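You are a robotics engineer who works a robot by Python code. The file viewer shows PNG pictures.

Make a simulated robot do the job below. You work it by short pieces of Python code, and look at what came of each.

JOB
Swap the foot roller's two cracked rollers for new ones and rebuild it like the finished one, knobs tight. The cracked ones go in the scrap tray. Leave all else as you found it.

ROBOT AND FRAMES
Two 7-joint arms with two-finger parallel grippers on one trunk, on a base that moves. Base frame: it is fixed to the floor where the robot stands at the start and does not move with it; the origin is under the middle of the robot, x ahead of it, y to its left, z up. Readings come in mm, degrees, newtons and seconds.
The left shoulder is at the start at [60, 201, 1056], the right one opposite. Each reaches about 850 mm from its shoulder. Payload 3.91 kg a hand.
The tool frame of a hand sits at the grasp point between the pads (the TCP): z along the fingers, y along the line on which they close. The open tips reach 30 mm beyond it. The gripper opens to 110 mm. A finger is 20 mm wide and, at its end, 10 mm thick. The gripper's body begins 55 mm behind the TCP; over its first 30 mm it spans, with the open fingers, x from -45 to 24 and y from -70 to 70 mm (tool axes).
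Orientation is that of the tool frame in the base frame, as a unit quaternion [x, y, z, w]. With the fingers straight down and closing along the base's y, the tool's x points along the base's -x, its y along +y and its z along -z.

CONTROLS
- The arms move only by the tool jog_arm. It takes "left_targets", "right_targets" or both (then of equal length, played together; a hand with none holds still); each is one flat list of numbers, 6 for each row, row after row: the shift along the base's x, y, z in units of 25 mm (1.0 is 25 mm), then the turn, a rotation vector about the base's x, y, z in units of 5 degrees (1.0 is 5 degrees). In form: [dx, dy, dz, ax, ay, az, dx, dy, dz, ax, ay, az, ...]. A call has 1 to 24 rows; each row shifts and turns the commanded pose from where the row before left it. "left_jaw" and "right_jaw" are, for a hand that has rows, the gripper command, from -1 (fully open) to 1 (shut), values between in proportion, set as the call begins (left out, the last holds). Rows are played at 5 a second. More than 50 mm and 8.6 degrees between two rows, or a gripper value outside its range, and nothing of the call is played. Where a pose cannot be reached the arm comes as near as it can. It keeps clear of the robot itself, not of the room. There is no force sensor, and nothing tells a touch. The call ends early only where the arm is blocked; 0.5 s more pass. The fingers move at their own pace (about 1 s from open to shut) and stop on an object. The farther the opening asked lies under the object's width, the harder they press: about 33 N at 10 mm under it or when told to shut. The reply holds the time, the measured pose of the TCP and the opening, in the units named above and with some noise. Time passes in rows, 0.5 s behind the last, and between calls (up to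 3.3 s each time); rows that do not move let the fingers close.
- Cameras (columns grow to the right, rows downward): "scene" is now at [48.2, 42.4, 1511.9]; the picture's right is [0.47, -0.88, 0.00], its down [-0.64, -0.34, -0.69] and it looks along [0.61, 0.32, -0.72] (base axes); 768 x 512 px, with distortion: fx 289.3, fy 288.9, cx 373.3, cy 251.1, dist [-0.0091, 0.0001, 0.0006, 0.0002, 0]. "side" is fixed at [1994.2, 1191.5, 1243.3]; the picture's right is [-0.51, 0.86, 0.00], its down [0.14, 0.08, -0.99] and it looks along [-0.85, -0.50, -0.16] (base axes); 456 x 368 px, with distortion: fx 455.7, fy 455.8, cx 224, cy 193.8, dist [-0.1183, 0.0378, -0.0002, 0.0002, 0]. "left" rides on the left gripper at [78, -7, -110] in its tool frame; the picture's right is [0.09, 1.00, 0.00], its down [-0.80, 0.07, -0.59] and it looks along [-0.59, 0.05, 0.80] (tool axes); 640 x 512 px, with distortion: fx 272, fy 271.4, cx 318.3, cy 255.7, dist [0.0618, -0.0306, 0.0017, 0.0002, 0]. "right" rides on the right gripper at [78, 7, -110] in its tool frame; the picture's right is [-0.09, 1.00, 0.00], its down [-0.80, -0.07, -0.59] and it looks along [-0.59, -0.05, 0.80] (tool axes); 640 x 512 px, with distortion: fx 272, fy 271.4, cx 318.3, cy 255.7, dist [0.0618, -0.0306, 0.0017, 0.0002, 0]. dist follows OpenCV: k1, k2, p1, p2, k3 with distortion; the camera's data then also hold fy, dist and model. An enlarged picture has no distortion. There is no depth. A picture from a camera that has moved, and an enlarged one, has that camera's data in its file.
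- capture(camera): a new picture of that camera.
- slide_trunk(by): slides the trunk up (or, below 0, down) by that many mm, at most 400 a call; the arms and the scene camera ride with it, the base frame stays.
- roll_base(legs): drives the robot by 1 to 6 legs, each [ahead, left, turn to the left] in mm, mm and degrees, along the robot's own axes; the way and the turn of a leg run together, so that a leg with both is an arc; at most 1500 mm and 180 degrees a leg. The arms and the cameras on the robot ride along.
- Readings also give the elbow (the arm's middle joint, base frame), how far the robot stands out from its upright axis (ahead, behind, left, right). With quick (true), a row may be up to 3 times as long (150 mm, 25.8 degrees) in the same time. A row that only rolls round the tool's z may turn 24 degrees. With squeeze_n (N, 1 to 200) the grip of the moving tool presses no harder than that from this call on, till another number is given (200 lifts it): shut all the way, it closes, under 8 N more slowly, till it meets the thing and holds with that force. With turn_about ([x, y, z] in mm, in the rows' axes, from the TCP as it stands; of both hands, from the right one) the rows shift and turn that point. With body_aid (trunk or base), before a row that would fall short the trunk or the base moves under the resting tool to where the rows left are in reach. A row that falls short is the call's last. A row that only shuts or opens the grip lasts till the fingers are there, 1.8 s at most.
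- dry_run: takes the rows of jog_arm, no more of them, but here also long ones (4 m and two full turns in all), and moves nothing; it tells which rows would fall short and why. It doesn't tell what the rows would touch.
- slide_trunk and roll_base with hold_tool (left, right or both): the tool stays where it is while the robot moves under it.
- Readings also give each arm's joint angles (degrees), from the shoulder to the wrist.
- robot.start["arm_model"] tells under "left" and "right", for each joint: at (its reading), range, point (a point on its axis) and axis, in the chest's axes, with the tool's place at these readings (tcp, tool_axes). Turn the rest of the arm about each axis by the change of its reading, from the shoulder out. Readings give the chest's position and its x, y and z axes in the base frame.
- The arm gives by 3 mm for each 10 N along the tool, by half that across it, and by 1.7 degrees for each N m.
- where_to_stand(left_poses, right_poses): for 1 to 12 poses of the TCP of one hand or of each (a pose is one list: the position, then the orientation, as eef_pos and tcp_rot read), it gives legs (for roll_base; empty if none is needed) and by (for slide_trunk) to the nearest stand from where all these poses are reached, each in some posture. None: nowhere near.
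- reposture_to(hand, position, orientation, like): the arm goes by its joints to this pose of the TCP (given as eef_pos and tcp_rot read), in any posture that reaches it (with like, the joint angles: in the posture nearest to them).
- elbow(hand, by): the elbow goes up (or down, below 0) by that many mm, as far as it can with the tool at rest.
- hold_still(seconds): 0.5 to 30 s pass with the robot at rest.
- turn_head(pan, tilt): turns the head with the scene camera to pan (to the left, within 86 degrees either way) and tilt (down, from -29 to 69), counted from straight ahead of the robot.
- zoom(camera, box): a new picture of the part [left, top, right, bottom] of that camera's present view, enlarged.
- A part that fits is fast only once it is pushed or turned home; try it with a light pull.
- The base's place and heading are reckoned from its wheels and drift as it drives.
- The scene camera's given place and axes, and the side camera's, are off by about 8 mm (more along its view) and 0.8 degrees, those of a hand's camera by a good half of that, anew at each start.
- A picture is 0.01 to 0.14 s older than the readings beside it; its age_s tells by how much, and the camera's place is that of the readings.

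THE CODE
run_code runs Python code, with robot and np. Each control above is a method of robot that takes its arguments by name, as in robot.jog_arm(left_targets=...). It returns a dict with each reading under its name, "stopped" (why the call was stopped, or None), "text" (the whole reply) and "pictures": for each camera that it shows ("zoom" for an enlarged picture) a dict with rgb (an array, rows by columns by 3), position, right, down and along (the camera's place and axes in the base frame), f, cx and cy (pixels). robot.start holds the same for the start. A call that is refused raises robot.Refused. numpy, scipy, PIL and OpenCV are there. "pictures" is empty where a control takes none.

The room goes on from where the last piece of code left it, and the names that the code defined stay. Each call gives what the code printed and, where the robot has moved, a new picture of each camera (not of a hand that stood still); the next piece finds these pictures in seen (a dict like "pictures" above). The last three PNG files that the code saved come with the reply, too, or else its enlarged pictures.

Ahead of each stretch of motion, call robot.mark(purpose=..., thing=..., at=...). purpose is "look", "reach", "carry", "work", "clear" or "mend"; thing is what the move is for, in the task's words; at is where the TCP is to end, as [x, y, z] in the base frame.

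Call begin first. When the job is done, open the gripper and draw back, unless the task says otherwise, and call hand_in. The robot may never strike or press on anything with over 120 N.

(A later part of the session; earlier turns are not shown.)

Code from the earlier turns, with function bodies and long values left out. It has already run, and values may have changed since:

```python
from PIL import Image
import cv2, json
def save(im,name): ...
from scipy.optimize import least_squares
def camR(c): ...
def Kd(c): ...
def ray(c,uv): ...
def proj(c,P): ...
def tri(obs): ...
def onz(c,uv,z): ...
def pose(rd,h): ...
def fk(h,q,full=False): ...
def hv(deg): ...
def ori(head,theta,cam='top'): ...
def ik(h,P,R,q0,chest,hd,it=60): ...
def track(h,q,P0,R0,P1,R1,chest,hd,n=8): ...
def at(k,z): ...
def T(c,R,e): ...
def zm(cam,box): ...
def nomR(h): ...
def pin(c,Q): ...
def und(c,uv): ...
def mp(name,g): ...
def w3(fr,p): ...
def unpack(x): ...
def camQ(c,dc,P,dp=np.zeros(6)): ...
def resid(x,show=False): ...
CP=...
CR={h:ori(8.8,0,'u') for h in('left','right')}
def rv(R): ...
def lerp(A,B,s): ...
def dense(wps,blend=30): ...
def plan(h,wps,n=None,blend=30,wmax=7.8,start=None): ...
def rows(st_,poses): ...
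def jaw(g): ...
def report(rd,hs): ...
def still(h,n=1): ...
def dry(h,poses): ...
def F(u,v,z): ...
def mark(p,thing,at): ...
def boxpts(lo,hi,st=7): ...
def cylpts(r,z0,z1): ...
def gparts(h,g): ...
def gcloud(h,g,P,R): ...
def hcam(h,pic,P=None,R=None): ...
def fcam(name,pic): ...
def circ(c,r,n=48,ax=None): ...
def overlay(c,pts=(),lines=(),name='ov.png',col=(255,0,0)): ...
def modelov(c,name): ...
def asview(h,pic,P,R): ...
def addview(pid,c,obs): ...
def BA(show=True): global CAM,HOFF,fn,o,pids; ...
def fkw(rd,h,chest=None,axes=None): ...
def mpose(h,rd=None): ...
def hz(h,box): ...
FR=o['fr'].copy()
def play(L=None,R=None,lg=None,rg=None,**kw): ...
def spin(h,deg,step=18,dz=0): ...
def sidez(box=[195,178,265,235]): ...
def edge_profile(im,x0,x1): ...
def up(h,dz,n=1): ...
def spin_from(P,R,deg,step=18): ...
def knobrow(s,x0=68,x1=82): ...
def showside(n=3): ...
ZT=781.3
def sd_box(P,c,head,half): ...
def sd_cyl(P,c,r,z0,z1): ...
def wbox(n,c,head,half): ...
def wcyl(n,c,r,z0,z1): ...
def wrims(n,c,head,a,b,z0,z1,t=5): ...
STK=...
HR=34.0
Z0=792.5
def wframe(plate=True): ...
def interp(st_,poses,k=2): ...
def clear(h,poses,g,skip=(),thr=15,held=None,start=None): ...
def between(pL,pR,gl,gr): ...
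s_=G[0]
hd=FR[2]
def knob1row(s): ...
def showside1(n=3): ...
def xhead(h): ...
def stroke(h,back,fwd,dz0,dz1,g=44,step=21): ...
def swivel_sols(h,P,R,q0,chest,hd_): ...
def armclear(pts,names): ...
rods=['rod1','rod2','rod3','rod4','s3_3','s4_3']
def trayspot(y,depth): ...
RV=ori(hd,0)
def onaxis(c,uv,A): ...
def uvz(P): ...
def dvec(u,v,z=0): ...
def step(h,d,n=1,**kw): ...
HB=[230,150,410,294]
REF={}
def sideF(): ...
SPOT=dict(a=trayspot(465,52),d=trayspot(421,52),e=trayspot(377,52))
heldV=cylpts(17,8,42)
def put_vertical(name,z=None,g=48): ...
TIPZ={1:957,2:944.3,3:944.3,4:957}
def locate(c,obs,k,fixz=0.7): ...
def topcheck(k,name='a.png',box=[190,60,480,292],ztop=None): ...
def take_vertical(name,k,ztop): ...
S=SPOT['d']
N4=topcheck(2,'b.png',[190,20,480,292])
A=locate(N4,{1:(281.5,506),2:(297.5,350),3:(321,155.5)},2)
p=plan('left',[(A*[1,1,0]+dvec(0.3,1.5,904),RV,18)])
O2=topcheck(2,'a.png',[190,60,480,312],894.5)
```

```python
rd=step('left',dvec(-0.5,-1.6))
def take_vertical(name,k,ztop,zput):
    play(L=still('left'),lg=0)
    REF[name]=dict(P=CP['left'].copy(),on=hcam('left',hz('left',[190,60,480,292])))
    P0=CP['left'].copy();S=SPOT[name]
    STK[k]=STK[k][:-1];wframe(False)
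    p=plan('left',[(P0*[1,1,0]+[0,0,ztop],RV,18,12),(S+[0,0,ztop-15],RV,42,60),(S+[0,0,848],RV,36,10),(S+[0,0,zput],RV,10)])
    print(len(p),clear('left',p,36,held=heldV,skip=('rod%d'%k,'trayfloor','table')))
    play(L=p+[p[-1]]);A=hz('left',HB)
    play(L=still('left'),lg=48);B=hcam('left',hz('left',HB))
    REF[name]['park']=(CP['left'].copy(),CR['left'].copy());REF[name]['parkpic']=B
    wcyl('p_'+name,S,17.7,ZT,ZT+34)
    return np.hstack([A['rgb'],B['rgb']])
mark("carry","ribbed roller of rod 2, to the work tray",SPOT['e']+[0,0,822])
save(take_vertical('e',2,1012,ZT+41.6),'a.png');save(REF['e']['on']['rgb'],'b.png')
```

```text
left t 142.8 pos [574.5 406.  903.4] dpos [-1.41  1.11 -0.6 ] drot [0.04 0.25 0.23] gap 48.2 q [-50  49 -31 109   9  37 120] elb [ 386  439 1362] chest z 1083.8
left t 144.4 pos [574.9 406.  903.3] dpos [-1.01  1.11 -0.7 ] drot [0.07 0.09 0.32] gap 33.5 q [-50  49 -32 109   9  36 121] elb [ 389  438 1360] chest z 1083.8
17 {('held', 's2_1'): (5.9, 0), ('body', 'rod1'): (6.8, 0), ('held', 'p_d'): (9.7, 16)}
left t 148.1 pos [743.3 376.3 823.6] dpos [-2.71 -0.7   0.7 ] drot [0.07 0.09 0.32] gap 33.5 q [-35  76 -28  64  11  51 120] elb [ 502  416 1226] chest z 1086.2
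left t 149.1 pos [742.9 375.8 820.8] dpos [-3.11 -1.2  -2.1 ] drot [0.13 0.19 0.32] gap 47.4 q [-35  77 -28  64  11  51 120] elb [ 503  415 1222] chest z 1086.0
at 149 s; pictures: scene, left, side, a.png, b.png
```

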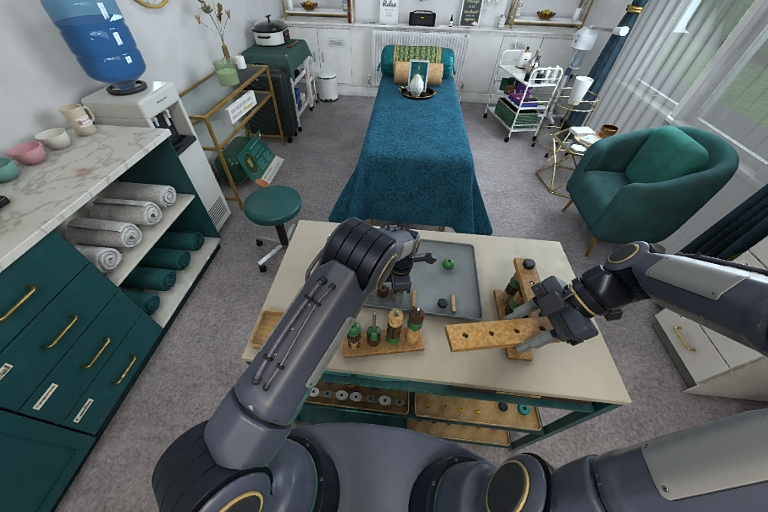

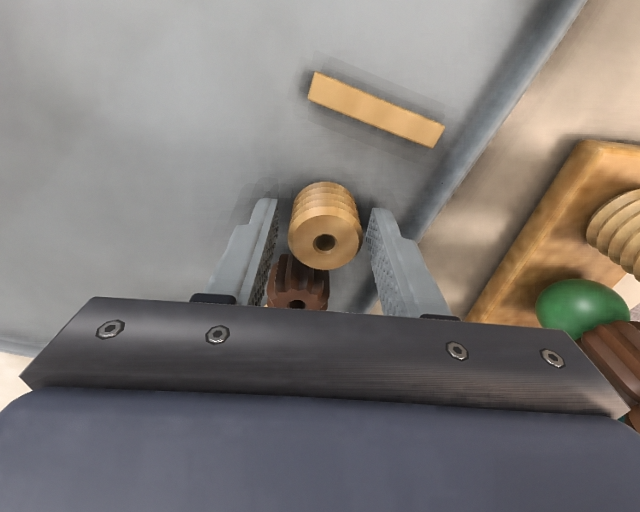

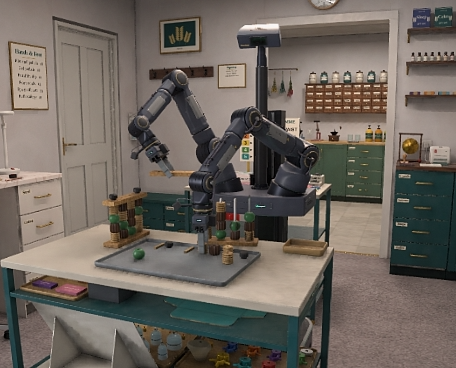

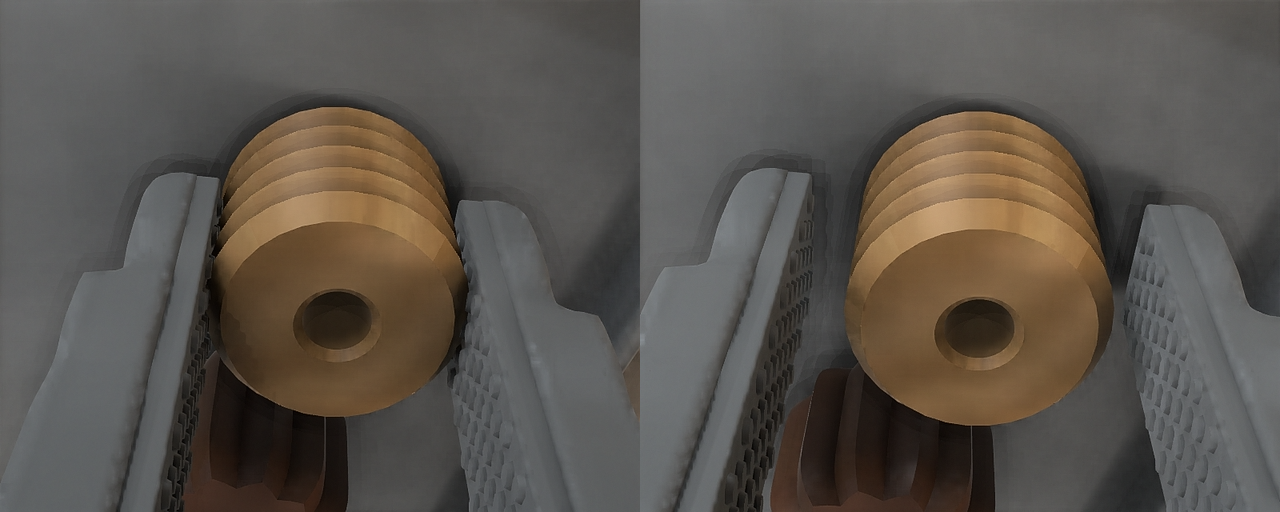

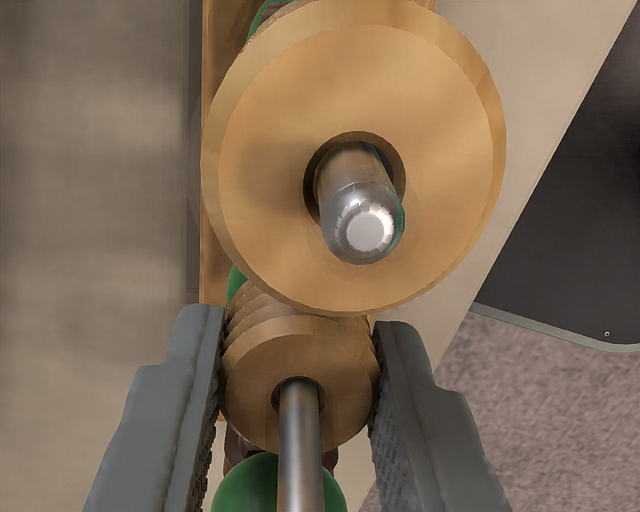

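```python
OFF=dvec(-0.3,2.3)
def C(k,j): return F((k-1)*s_,0,Z0+(j+.5)*HR)+OFF
def TC(c,R,g): return np.array(c,float)-R@np.array(g,float)
R45=ori(hd,45);g45=(-2.5,0,21)
Pb=TC(C(1,2),R45,g45);pre=Pb-R45[:,2]*45
S=SPOT['e']
p=plan('left',[(S+[0,0,875],RV,25,20),(np.array([660,490,960]),ori(hd,22),42,50),(Pb-R45[:,2]*90,R45,42,25),(pre,R45,25)])
print(len(p),dry('left',p),clear('left',p,50,thr=20));print(clear('left',plan('left',[(Pb,R45,15)],start=(pre,R45)),50,start=(pre,R45)))
```

```text
12 every row is in reach {('fing', 'p_e'): (7.3, 0), ('fing', 'trayrim1'): (11.3, 0), ('fing', 'trayfloor'): (17.4, 0), ('fing', 's1_2'): (17.4, 11), ('fing', 'p_d'): (18.3, 1), ('fing', 'rod1'): (19.3, 8)}
{('fing', 's1_2'): (3.7, 2), ('fing', 's1_1'): (7.3, 3)}
at 149 s; pictures: scene, side
```

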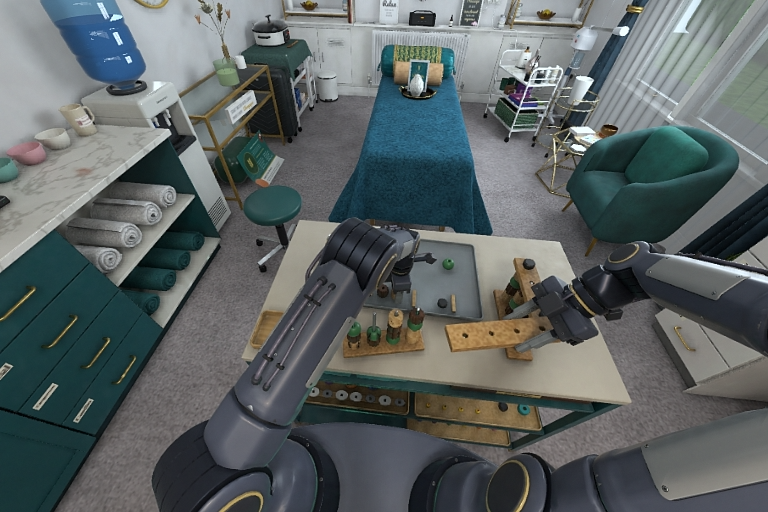

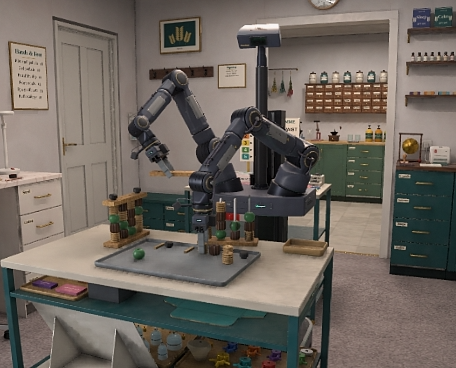

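```python
p=plan('left',[(S+[0,0,875],RV,25,20),(np.array([650,520,965]),ori(hd,24),42,50),(Pb-R45[:,2]*95,R45,42,22),(pre,R45,22)])
print(len(p),clear('left',p,52,thr=28))
mark("reach","green ball of rod 1",Pb)
rd=play(L=p,lg=52)
def ballcirc(c,Cc,r):
    v=Cc-c['position'];d=np.linalg.norm(v);v/=d;a=np.cross(v,[0.3,0.5,0.1]);a/=np.linalg.norm(a);b=np.cross(v,a)
    k=r*np.sqrt(1-(r/d)**2);m=Cc-v*r*r/d
    return np.array([m+k*(a*np.cos(t)+b*np.sin(t)) for t in np.linspace(0,2*np.pi,60)])
def frameov(c,name,off=None,extra=(),pts=()):
    off=OFF if off is None else off
    tips=[F((j-1)*s_,0,TIPZ[j])+off for j in range(1,5)]
    print({j+1:proj(c,q)[0].round(1).tolist() for j,q in enumerate(tips)})
    base=np.array([F(u,v,Z0)+off for u,v in[(-32,-25),(-32,25),(188,25),(188,-25),(-32,-25)]])
    overlay(c,tips+list(pts),[base]+list(extra),name)
T1=hcam('left',hz('left',[170,40,470,310]));frameov(T1,'a.png',extra=[ballcirc(T1,C(1,2),19),ballcirc(T1,C(2,1),19)])
```

```text
13 {('fing', 'p_e'): (8.3, 0), ('fing', 'trayrim1'): (10.5, 0), ('fing', 'trayfloor'): (17.3, 0), ('fing', 's1_2'): (17.9, 12), ('fing', 'p_d'): (18.7, 1), ('fing', 'table'): (21.1, 0), ('fing', 'rod1'): (25.1, 12)}
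left t 152.7 pos [539.9 496.6 923.8] dpos [-2.27  1.25 -2.14] drot [ 0.09  0.37 -0.24] gap 52.3 q [ 14  30   1 126  51  32  41] elb [ 349  682 1348] chest z 1085.8
{1: [358.4, 136.9], 2: [364.5, -39.8], 3: [377.2, -230.2], 4: [399.4, -491.9]}
at 153 s; pictures: scene, left, side, a.png
```

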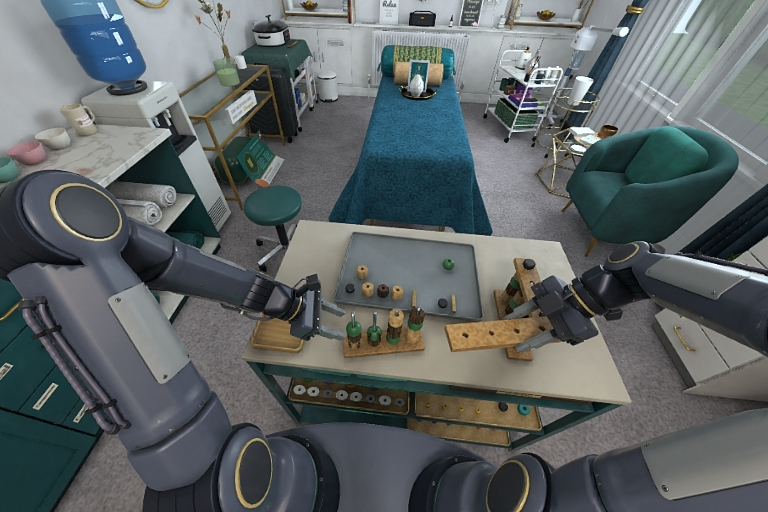

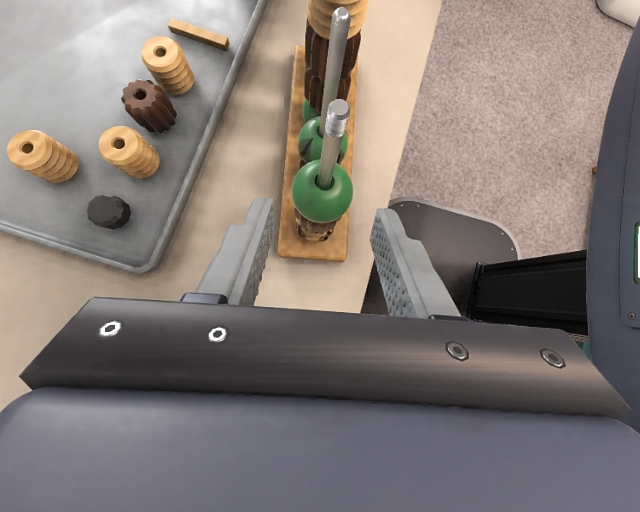

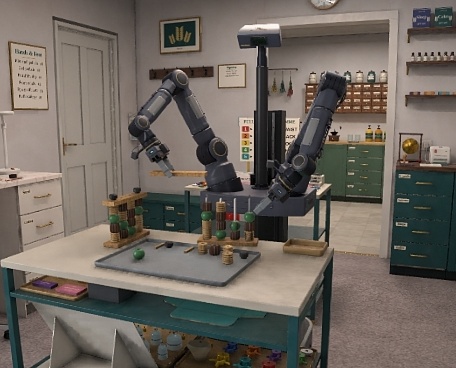

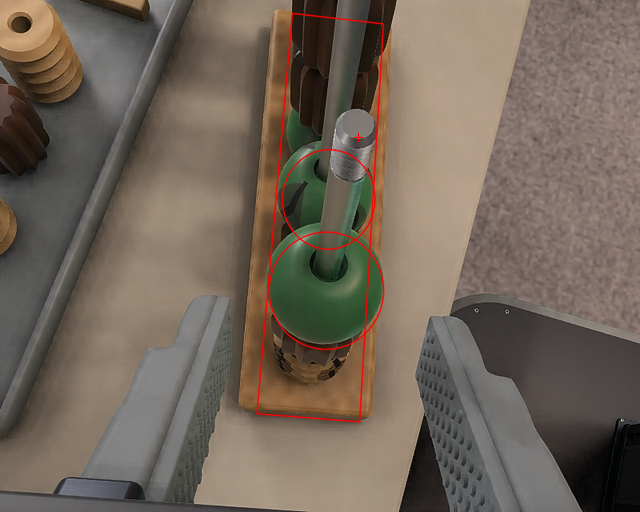

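```python
def fitoff(c,obs,sz=0.8,prior=None):
    """obs: list of (model point without OFF, uv) -> offset of the frame in the commanded frame"""
    def res(d): return np.r_[np.ravel([proj(c,np.array(P)+d)[0]-uv for P,uv in obs]),d[2]/sz]
    s=least_squares(res,np.zeros(3));d=s.x;print('off uvz',np.array([d@hv(FR[2]),d@hv(FR[2]+90),d[2]]),'res',np.abs(s.fun).max().round(1));return d
def tip(k): return F((k-1)*s_,0,TIPZ[k])
def C0(k,j): return F((k-1)*s_,0,Z0+(j+.5)*HR)
T1n=hcam('left',seen['left'])
d=fitoff(T1,[(tip(1),(355,124.5)),(C0(1,2),(325,283.5)),(tip(2),proj(T1,onz(T1n,(342,13),944.3))[0])])
Pb=TC(C0(1,2)+d,R45,g45)
rd=play(L=plan('left',[(Pb,R45,14)]))
def gripov(g,name,kind='ball',box=[200,110,440,302]):
    c=hcam('left',hz('left',box));Cc=CP['left']+CR['left']@np.array(g,float)
    L=[ballcirc(c,Cc,19)] if kind=='ball' else [circ(Cc+[0,0,17],14.5),circ(Cc+[0,0,13.5],17.3),circ(Cc-[0,0,13.5],17.3)]
    print('centre px',proj(c,Cc)[0],'top px',proj(c,Cc+[0,0,17])[0])
    overlay(c,[Cc+[0,0,17]],L+[circ(Cc+[0,0,17],6.2)],name);return c
T2=gripov(g45,'a.png');save(sideF()['rgb'],'b.png')
```

```text
off uvz [ 2.38  3.04 -0.21] res 0.9
left t 154.2 pos [553.4 463.3 892.5] dpos [-1.52  0.02 -1.41] drot [ 0.09  0.37 -0.24] gap 52.3 q [ 15  38   7 124  59  24  34] elb [ 390  691 1316] chest z 1085.8
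centre px [329.12 326.37] top px [336.96 303.74]
at 154 s; pictures: scene, left, side, a.png, b.png
```

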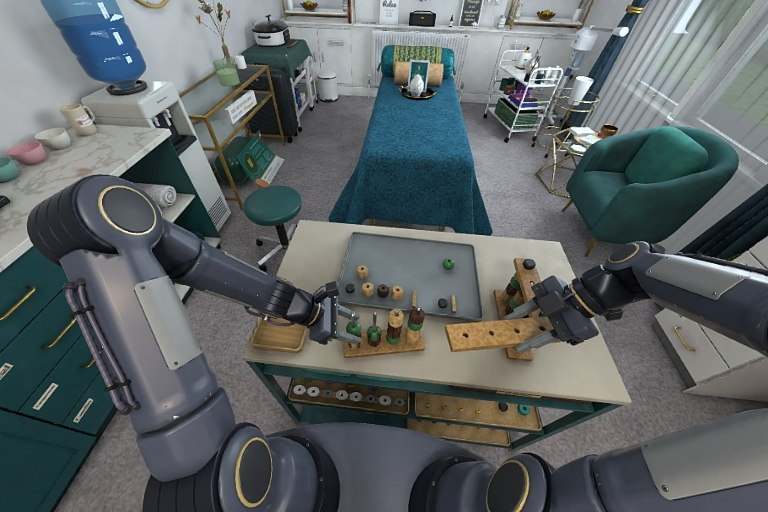

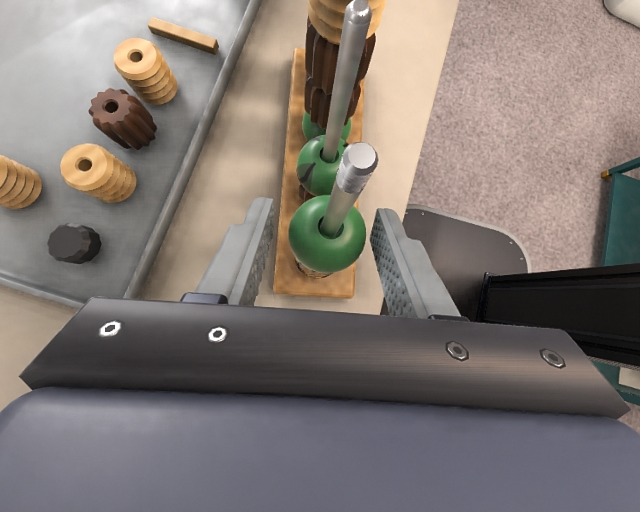

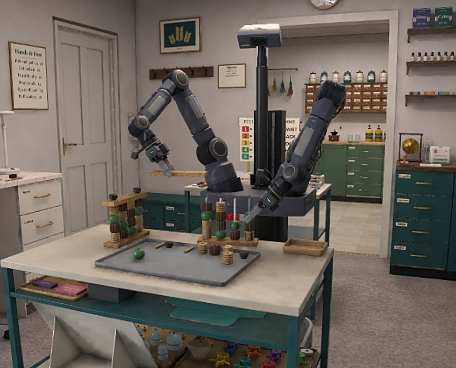

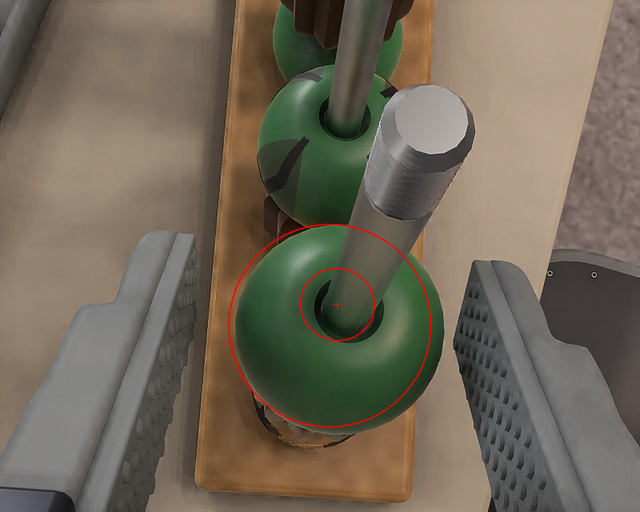

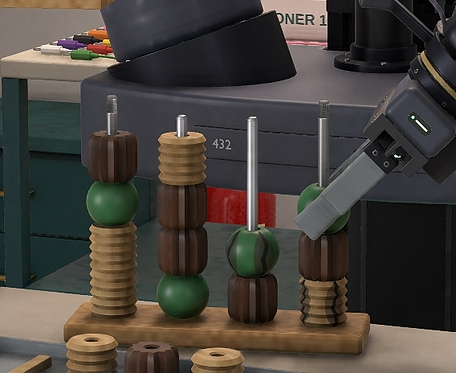

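```python
rd=step('left',dvec(-0.4,-1.7))
mark("carry","green ball of rod 1, to the work tray",[830,450,815])
rd=play(L=still('left'),lg=0)
REF['b']=dict(P=CP['left'].copy(),on=gripov(g45,'a.png'))
SPOT['b']=np.array([832,445,0.]);SPOT['c']=np.array([878,505,0.])
Rp=ori(-56,45)
def heldc(R,g,r=19): return (cylpts(r,-17,17)@R)+np.array(g,float)
STK[1]=STK[1][:2];wframe(False)
P0=CP['left'].copy();Pp=TC(SPOT['b']+[0,0,ZT+17],Rp,g45)
p=plan('left',[(P0+[0,0,122],R45,18,12),(Pp*[1,1,0]+[-20,0,975],Rp,42,60),(Pp+[0,0,22],Rp,34)])
print(len(p),dry('left',p),clear('left',p+[(Pp,Rp)],52,held=heldc(R45,g45),skip=('trayfloor','table','rod1')),clear('left',p[7:],40,held=heldc(R45,g45),start=p[6],thr=25))
```

```text
left t 154.6 pos [551.7 464.1 894. ] dpos [-1.49  1.04  0.09] drot [ 0.09  0.37 -0.24] gap 52.3 q [ 15  38   7 125  60  24  34] elb [ 390  692 1316] chest z 1085.8
left t 155.8 pos [551.6 463.8 893.6] dpos [-1.59  0.74 -0.31] drot [ 0.17  0.37 -0.05] gap 37.1 q [ 15  38   7 125  59  24  34] elb [ 393  690 1316] chest z 1085.8
centre px [329.12 326.37] top px [336.96 303.74]
18 every row is in reach {('held', 's1_1'): (4.1, 0), ('body', 'newrib'): (6.7, 18), ('body', 'p_a'): (6.7, 18), ('fing', 's1_1'): (11.8, 0), ('held', 's2_1'): (12.7, 0)} {('held', 'rod1'): (17.9, 0), ('held', 'trayfloor'): (22.0, 10), ('fing', 'rod1'): (24.0, 0)}
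at 156 s; pictures: scene, left, side, a.png
```

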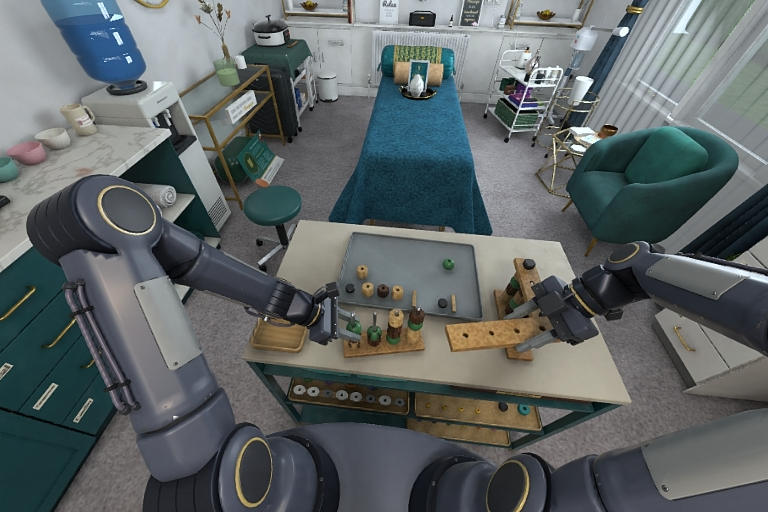

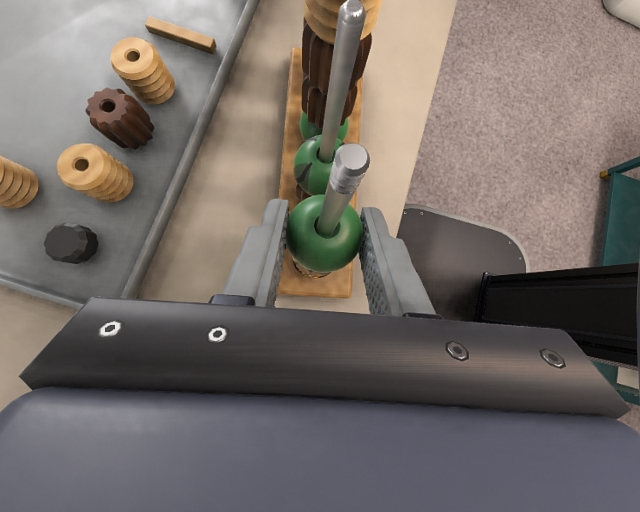

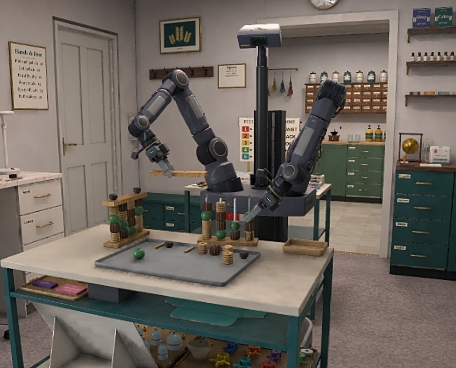

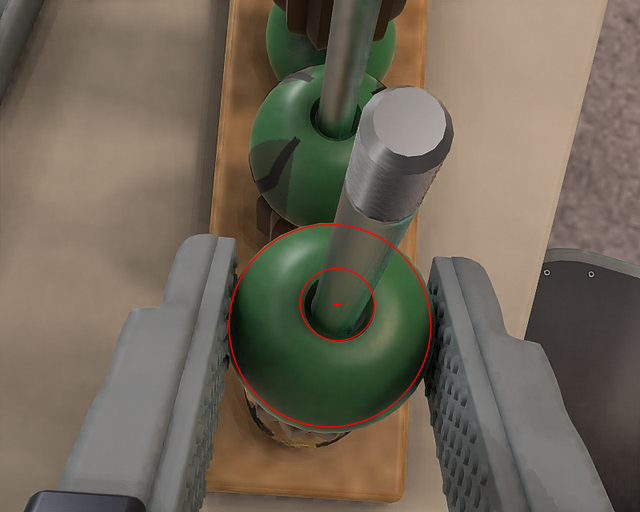

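```python
rd=play(L=p)
U1=gripov(g45,'a.png');save(zm('side',[185,190,285,272])['rgb'],'b.png')
_,_,pts=ik('left',CP['left'],CR['left'],rd['left_joint angles'],np.array(rd['chest position']),8.8);print(pts[[3,5]],armclear(pts,rods))
```

```text
left t 159.9 pos [822.  457.1 837. ] dpos [-2.68  1.25  0.08] drot [-0.02  0.25 -0.1 ] gap 37.1 q [ 0 69 -2 67 45 34 75] elb [ 517  613 1203] chest z 1086.4
centre px [329.12 326.37] top px [336.96 303.74]
[[ 520.42  610.18 1197.22]
 [ 743.52  576.01  981.84]] 149.7118852535382
at 160 s; pictures: scene, left, side, a.png, b.png
```

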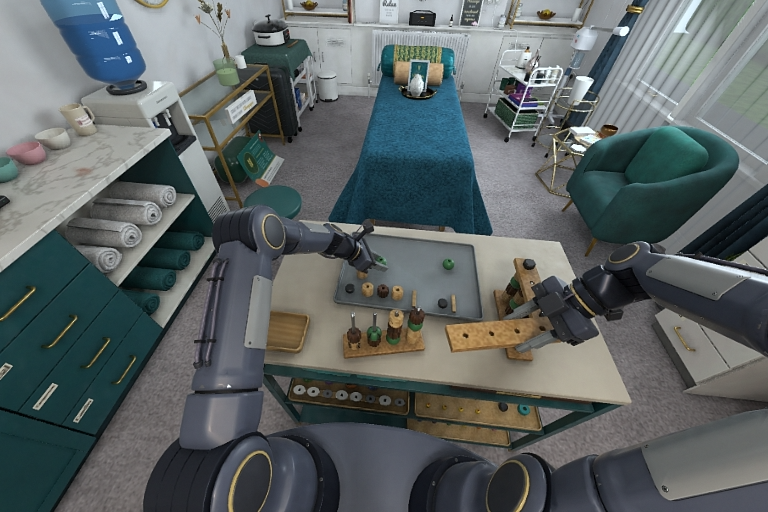

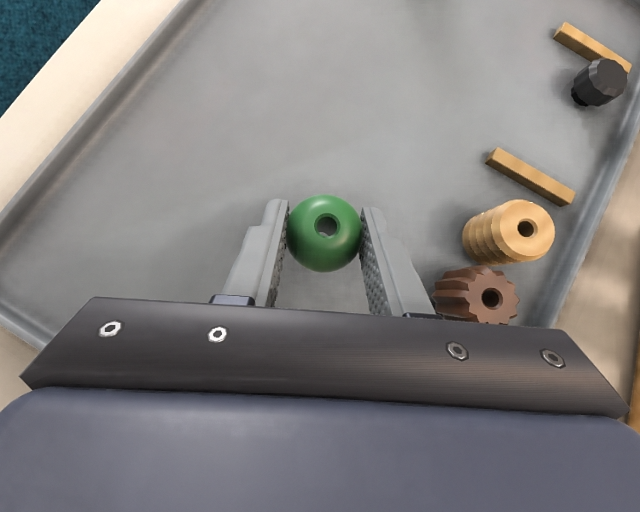

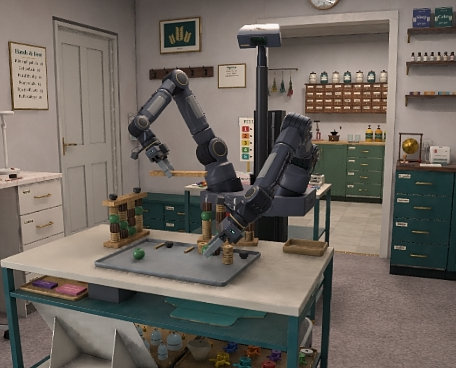

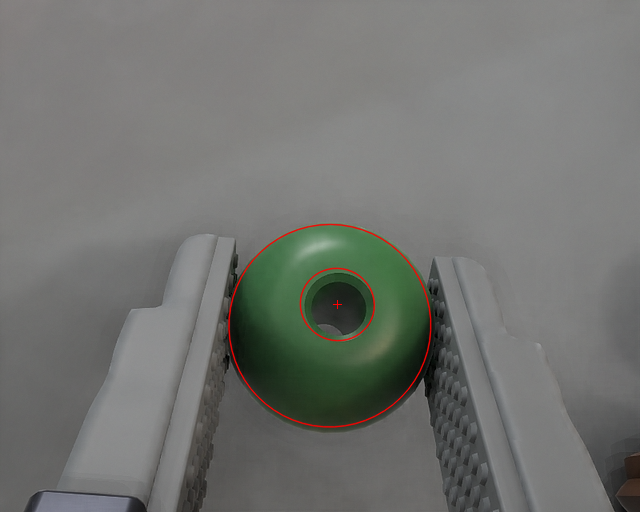

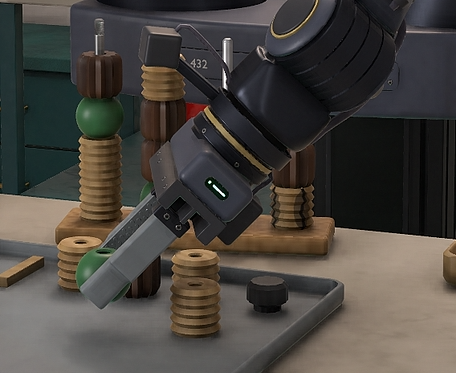

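```python
p=plan('left',[(Pp-[0,0,0.6],Rp,10)])
play(L=p+[p[-1]]);A=hz('left',[200,110,440,302])
play(L=still('left'),lg=52);B=hcam('left',hz('left',[200,110,440,302]))
REF['b']['park']=(CP['left'].copy(),CR['left'].copy());REF['b']['parkpic']=B
save(np.hstack([A['rgb'],B['rgb']]),'a.png')
wcyl('p_b',SPOT['b'],19,ZT,ZT+34)
OFF=dvec(1.2,1.8)
wbox('base',F(1.5*s_,0,Z0-7.5),FR[2],(1.5*s_+32,30,7.5))
Pc=TC(C(1,1),R45,g45);pre=Pc-R45[:,2]*45
P0=CP['left'].copy()
p=plan('left',[(P0-Rp[:,2]*22+[0,0,40],Rp,25,20),(np.array([650,550,935]),ori(-64,45),42,50),(Pc-R45[:,2]*95,R45,42,22),(pre,R45,22)])
print(len(p),clear('left',p,52,thr=24),clear('left',[(Pc,R45)],52,start=(pre,R45)))
mark("reach","dark roller of rod 1",Pc)
rd=play(L=p)
T1=hcam('left',hz('left',[170,20,470,310]));frameov(T1,'b.png',extra=[circ(C(1,1)+[0,0,17],6.2),ballcirc(T1,C(2,1),19)])
```

```text
left t 161.2 pos [822.4 457.8 814. ] dpos [-2.28  1.95 -0.32] drot [-0.06  0.39 -0.16] gap 37.1 q [ 2 72 -1 66 45 33 73] elb [ 523  613 1179] chest z 1086.4
left t 161.9 pos [822.3 456.5 814.9] dpos [-2.38  0.65  0.58] drot [-0.06  0.39 -0.16] gap 51.8 q [ 1 72 -1 66 45 33 73] elb [ 523  613 1183] chest z 1086.4
13 {('fing', 'p_b'): (7.0, 0), ('fing', 'trayfloor'): (10.5, 0), ('body', 'p_a'): (11.9, 0), ('body', 'newrib'): (12.0, 0), ('fing', 'table'): (14.3, 0), ('fing', 's1_1'): (18.4, 12)} {('fing', 's1_1'): (6.5, 0), ('fing', 's1_0'): (9.0, 0)}
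left t 165.0 pos [538.2 496.  890.8] dpos [-4.03  2.23 -1.14] drot [-0.23 -0.05  0.18] gap 51.8 q [ 22  37   8 125  52  27  35] elb [ 369  714 1316] chest z 1084.5
{1: [392.1, -9.9], 2: [391.3, -200.1], 3: [405.2, -427.5], 4: [435.9, -782.8]}
at 165 s; pictures: scene, left, side, a.png, b.png
```

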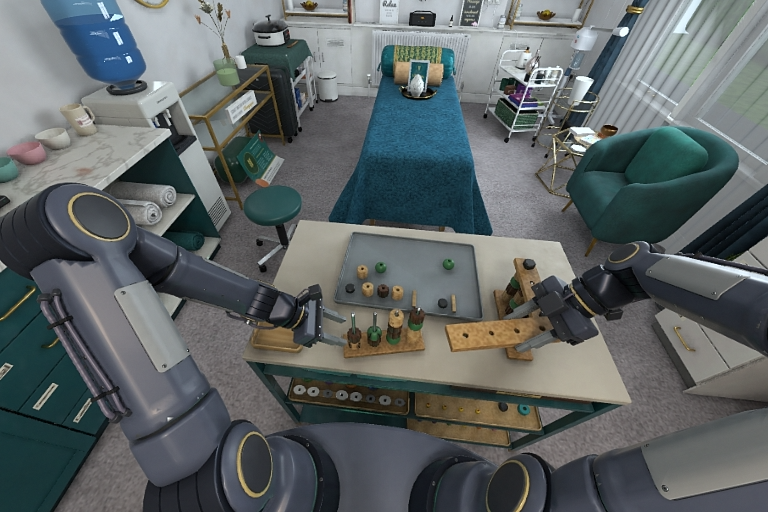

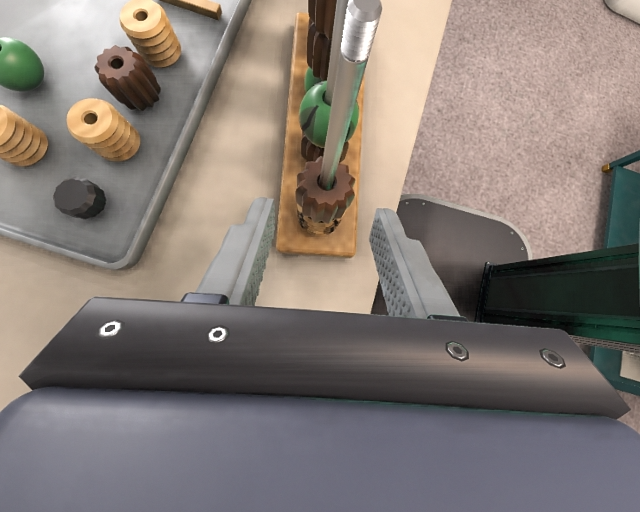

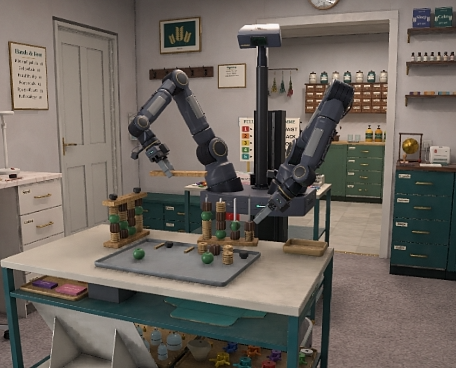

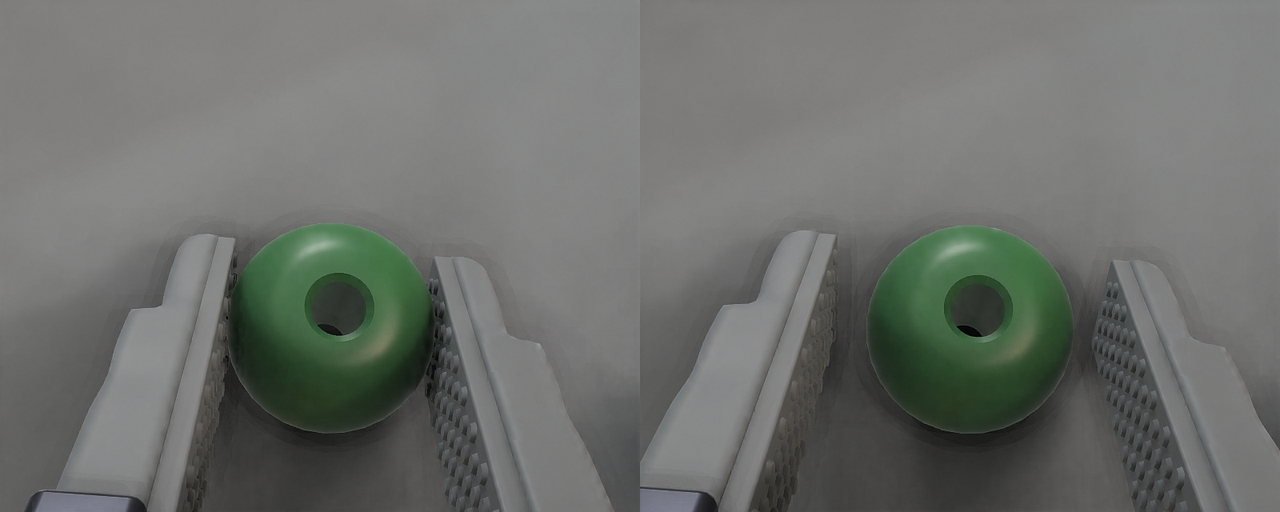

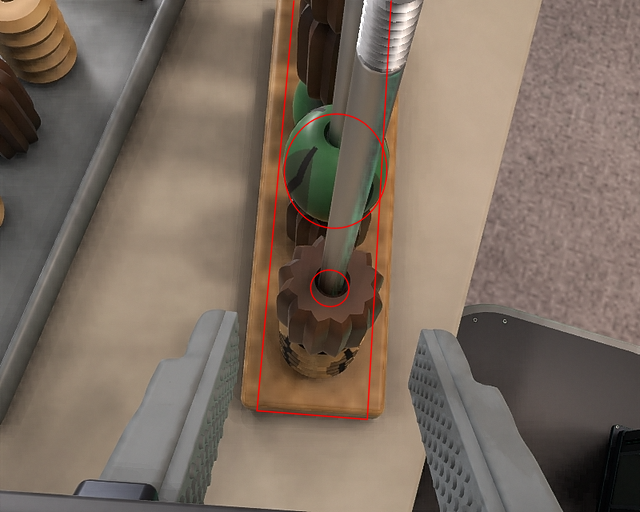

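```python
d=fitoff(T1,[(C0(1,1)+[0,0,17],(331,283)),(C0(2,1),(336,162))])
Pc=TC(C0(1,1)+d+dvec(-0.4,-1.2),R45,g45)
rd=play(L=plan('left',[(Pc,R45,14)]))
T2=gripov(g45,'a.png','cyl');save(sideF()['rgb'],'b.png')
```

```text
off uvz [3.2  1.6  1.58] res 3.7
left t 166.5 pos [553.2 463.5 862.4] dpos [0.61 1.53 0.71] drot [-0.13  0.14 -0.08] gap 51.8 q [ 23  45  14 123  59  18  30] elb [ 405  722 1274] chest z 1084.5
centre px [329.12 326.37] top px [336.96 303.74]
at 166 s; pictures: scene, left, side, a.png, b.png
```

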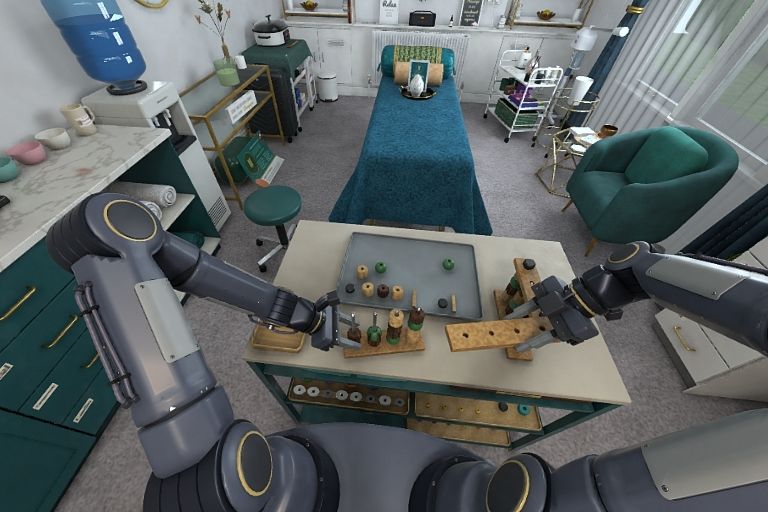

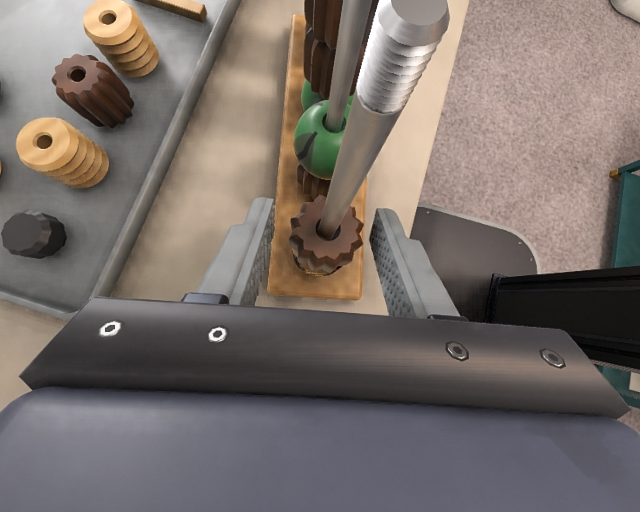

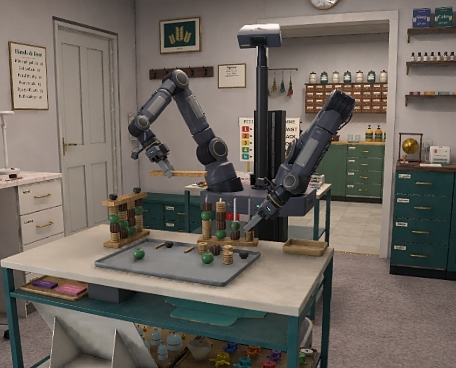

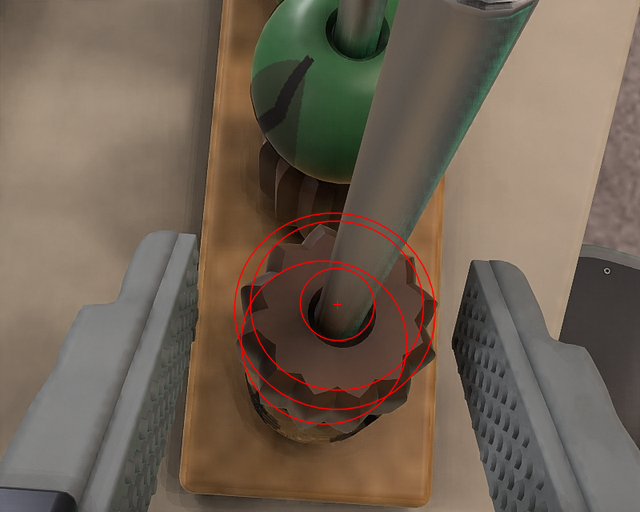

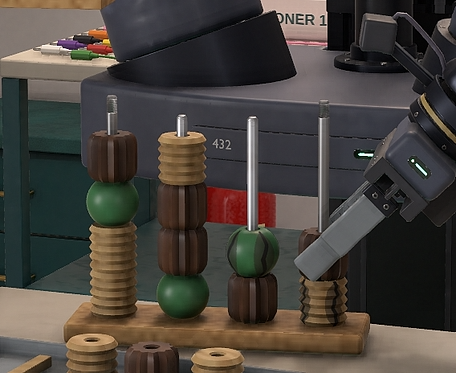

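```python
import glob,os
fs=sorted(glob.glob('*zoom.png'));print(fs[-14:])
cur=sideF();curc=fcam('side',cur)
sides=[f for f in fs if Image.open(f).size==(456,373)];print(sides[-5:])
def shift(a,b,box,m=60):
    x0,y0,x1,y1=box;ga=cv2.cvtColor(np.ascontiguousarray(a),cv2.COLOR_RGB2GRAY);gb=cv2.cvtColor(np.ascontiguousarray(b),cv2.COLOR_RGB2GRAY)
    r=cv2.matchTemplate(gb,ga[y0:y1,x0:x1],cv2.TM_CCOEFF_NORMED);_,mx,_,(i,j)=cv2.minMaxLoc(r)
    f=lambda l,c,r_:0.5*(l-r_)/(l-2*c+r_)
    return i+f(*r[j,i-1:i+2])-x0,j+f(*r[j-1:j+2,i])-y0,mx
prev=np.array(Image.open(sides[-4]).convert('RGB'))
print(shift(prev,cur['rgb'],(350,120,425,195)))
for nm,P in(('b',REF['b']['P']+dvec(0.4,1.7)),('c',CP['left'])): print(nm,P,proj(curc,P+R45@[-10,-36,30]),proj(curc,P+R45@[0,-70,-80]))
save(np.hstack([cv2.resize(x[150:320,270:400],None,fx=4,fy=4,interpolation=cv2.INTER_CUBIC) for x in(prev,cur['rgb'])]),'a.png')
```

```text
[]
[]
Traceback (most recent call last):
  File "code64", line 11, in <module>
    prev=np.array(Image.open(sides[-4]).convert('RGB'))
                             ~~~~~^^^^
IndexError: list index out of range
at 166 s; pictures: 256_zoom.png
```

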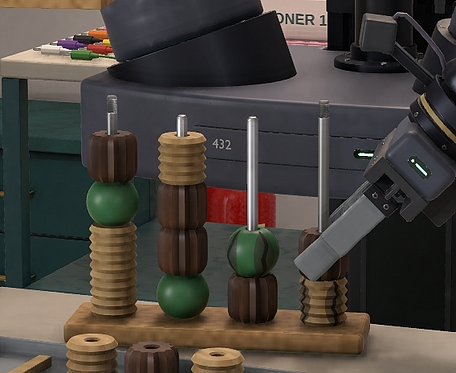

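```python
def big(c,box,k=4):
    x0,y0,x1,y1=box;c=dict(c);c['rgb']=cv2.resize(c['rgb'][y0:y1,x0:x1],None,fx=k,fy=k,interpolation=cv2.INTER_CUBIC)
    c['f']*=k;c['cx']=(c['cx']-x0+.5)*k-.5;c['cy']=(c['cy']-y0+.5)*k-.5;return c
def fingerline(h,gap,sgn): return np.array([CP[h]+CR[h]@np.array([x,sgn*(gap/2+y),z]) for x,y,z in[(10,15,-40),(10,15,3),(10,10,3),(10,10,30),(-10,10,30),(-10,10,3),(-10,15,3),(-10,15,-40)]])
cb=big(curc,(270,90,410,340))
overlay(cb,[tip(1)+dvec(2,0.5)],[fingerline('left',52,-1)]+[circ(F(2,0.5,Z0+j*HR),15) for j in(0,1,2)],'a.png');
```

```text
at 166 s; pictures: a.png
```

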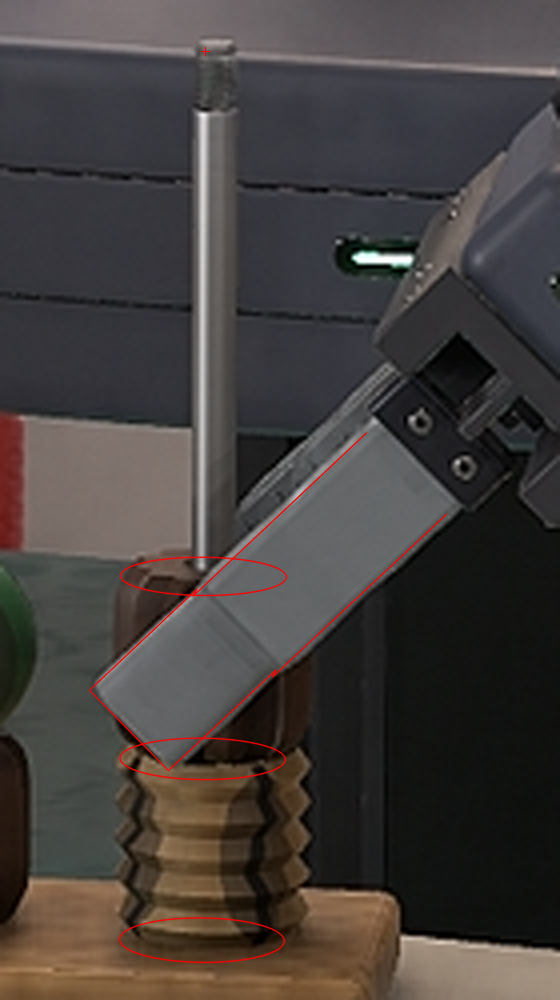

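```python
Z0=793.4
mark("carry","dark roller of rod 1, to the work tray",SPOT['c']+[0,0,815])
rd=play(L=still('left'),lg=0)
REF['c']=dict(P=CP['left'].copy(),on=hcam('left',hz('left',[200,110,440,302])))
STK[1]=STK[1][:1];wframe(False);wbox('base',F(1.5*s_,0,Z0-7.5),FR[2],(1.5*s_+32,30,7.5))
P0=CP['left'].copy();Pp=TC(SPOT['c']+[0,0,ZT+17],Rp,g45)
p=plan('left',[(P0+dvec(-1,0,155),R45,19,12),(Pp*[1,1,0]+[-25,0,975],Rp,42,60),(Pp+[0,0,26],Rp,34,10),(Pp,Rp,10)])
print(len(p),dry('left',p),clear('left',p,52,held=heldc(R45,g45,18),skip=('trayfloor','table','rod1')))
rd=play(L=p+[p[-1]]);A=hz('left',[200,110,440,302]);SA=zm('side',[190,215,260,272])
play(L=still('left'),lg=52);B=hcam('left',hz('left',[200,110,440,302]))
REF['c']['park']=(CP['left'].copy(),CR['left'].copy());REF['c']['parkpic']=B
save(np.hstack([A['rgb'],B['rgb']]),'a.png');save(SA['rgb'],'b.png')
wcyl('p_c',SPOT['c'],18,ZT,ZT+34)
```

```text
left t 167.6 pos [552.7 463.  862.8] dpos [0.11 1.03 1.11] drot [-0.11  0.31  0.13] gap 35.1 q [ 23  45  14 123  59  18  30] elb [ 406  722 1278] chest z 1084.5
23 every row is in reach {('held', 's1_0'): (5.2, 0), ('held', 's2_1'): (12.3, 0), ('fing', 's1_0'): (13.8, 0), ('held', 's2_0'): (14.5, 0)}
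left t 172.5 pos [870.2 517.3 816. ] dpos [-0.48  1.45  1.08] drot [-0.15  0.32 -0.05] gap 35.1 q [ 5 79 -4 45 38 46 82] elb [ 531  620 1138] chest z 1085.8
left t 173.4 pos [871.  517.4 814.3] dpos [ 0.32  1.55 -0.62] drot [-0.15  0.32 -0.05] gap 51.9 q [ 5 79 -4 45 38 46 82] elb [ 527  621 1137] chest z 1085.6
at 173 s; pictures: scene, left, side, a.png, b.png
```

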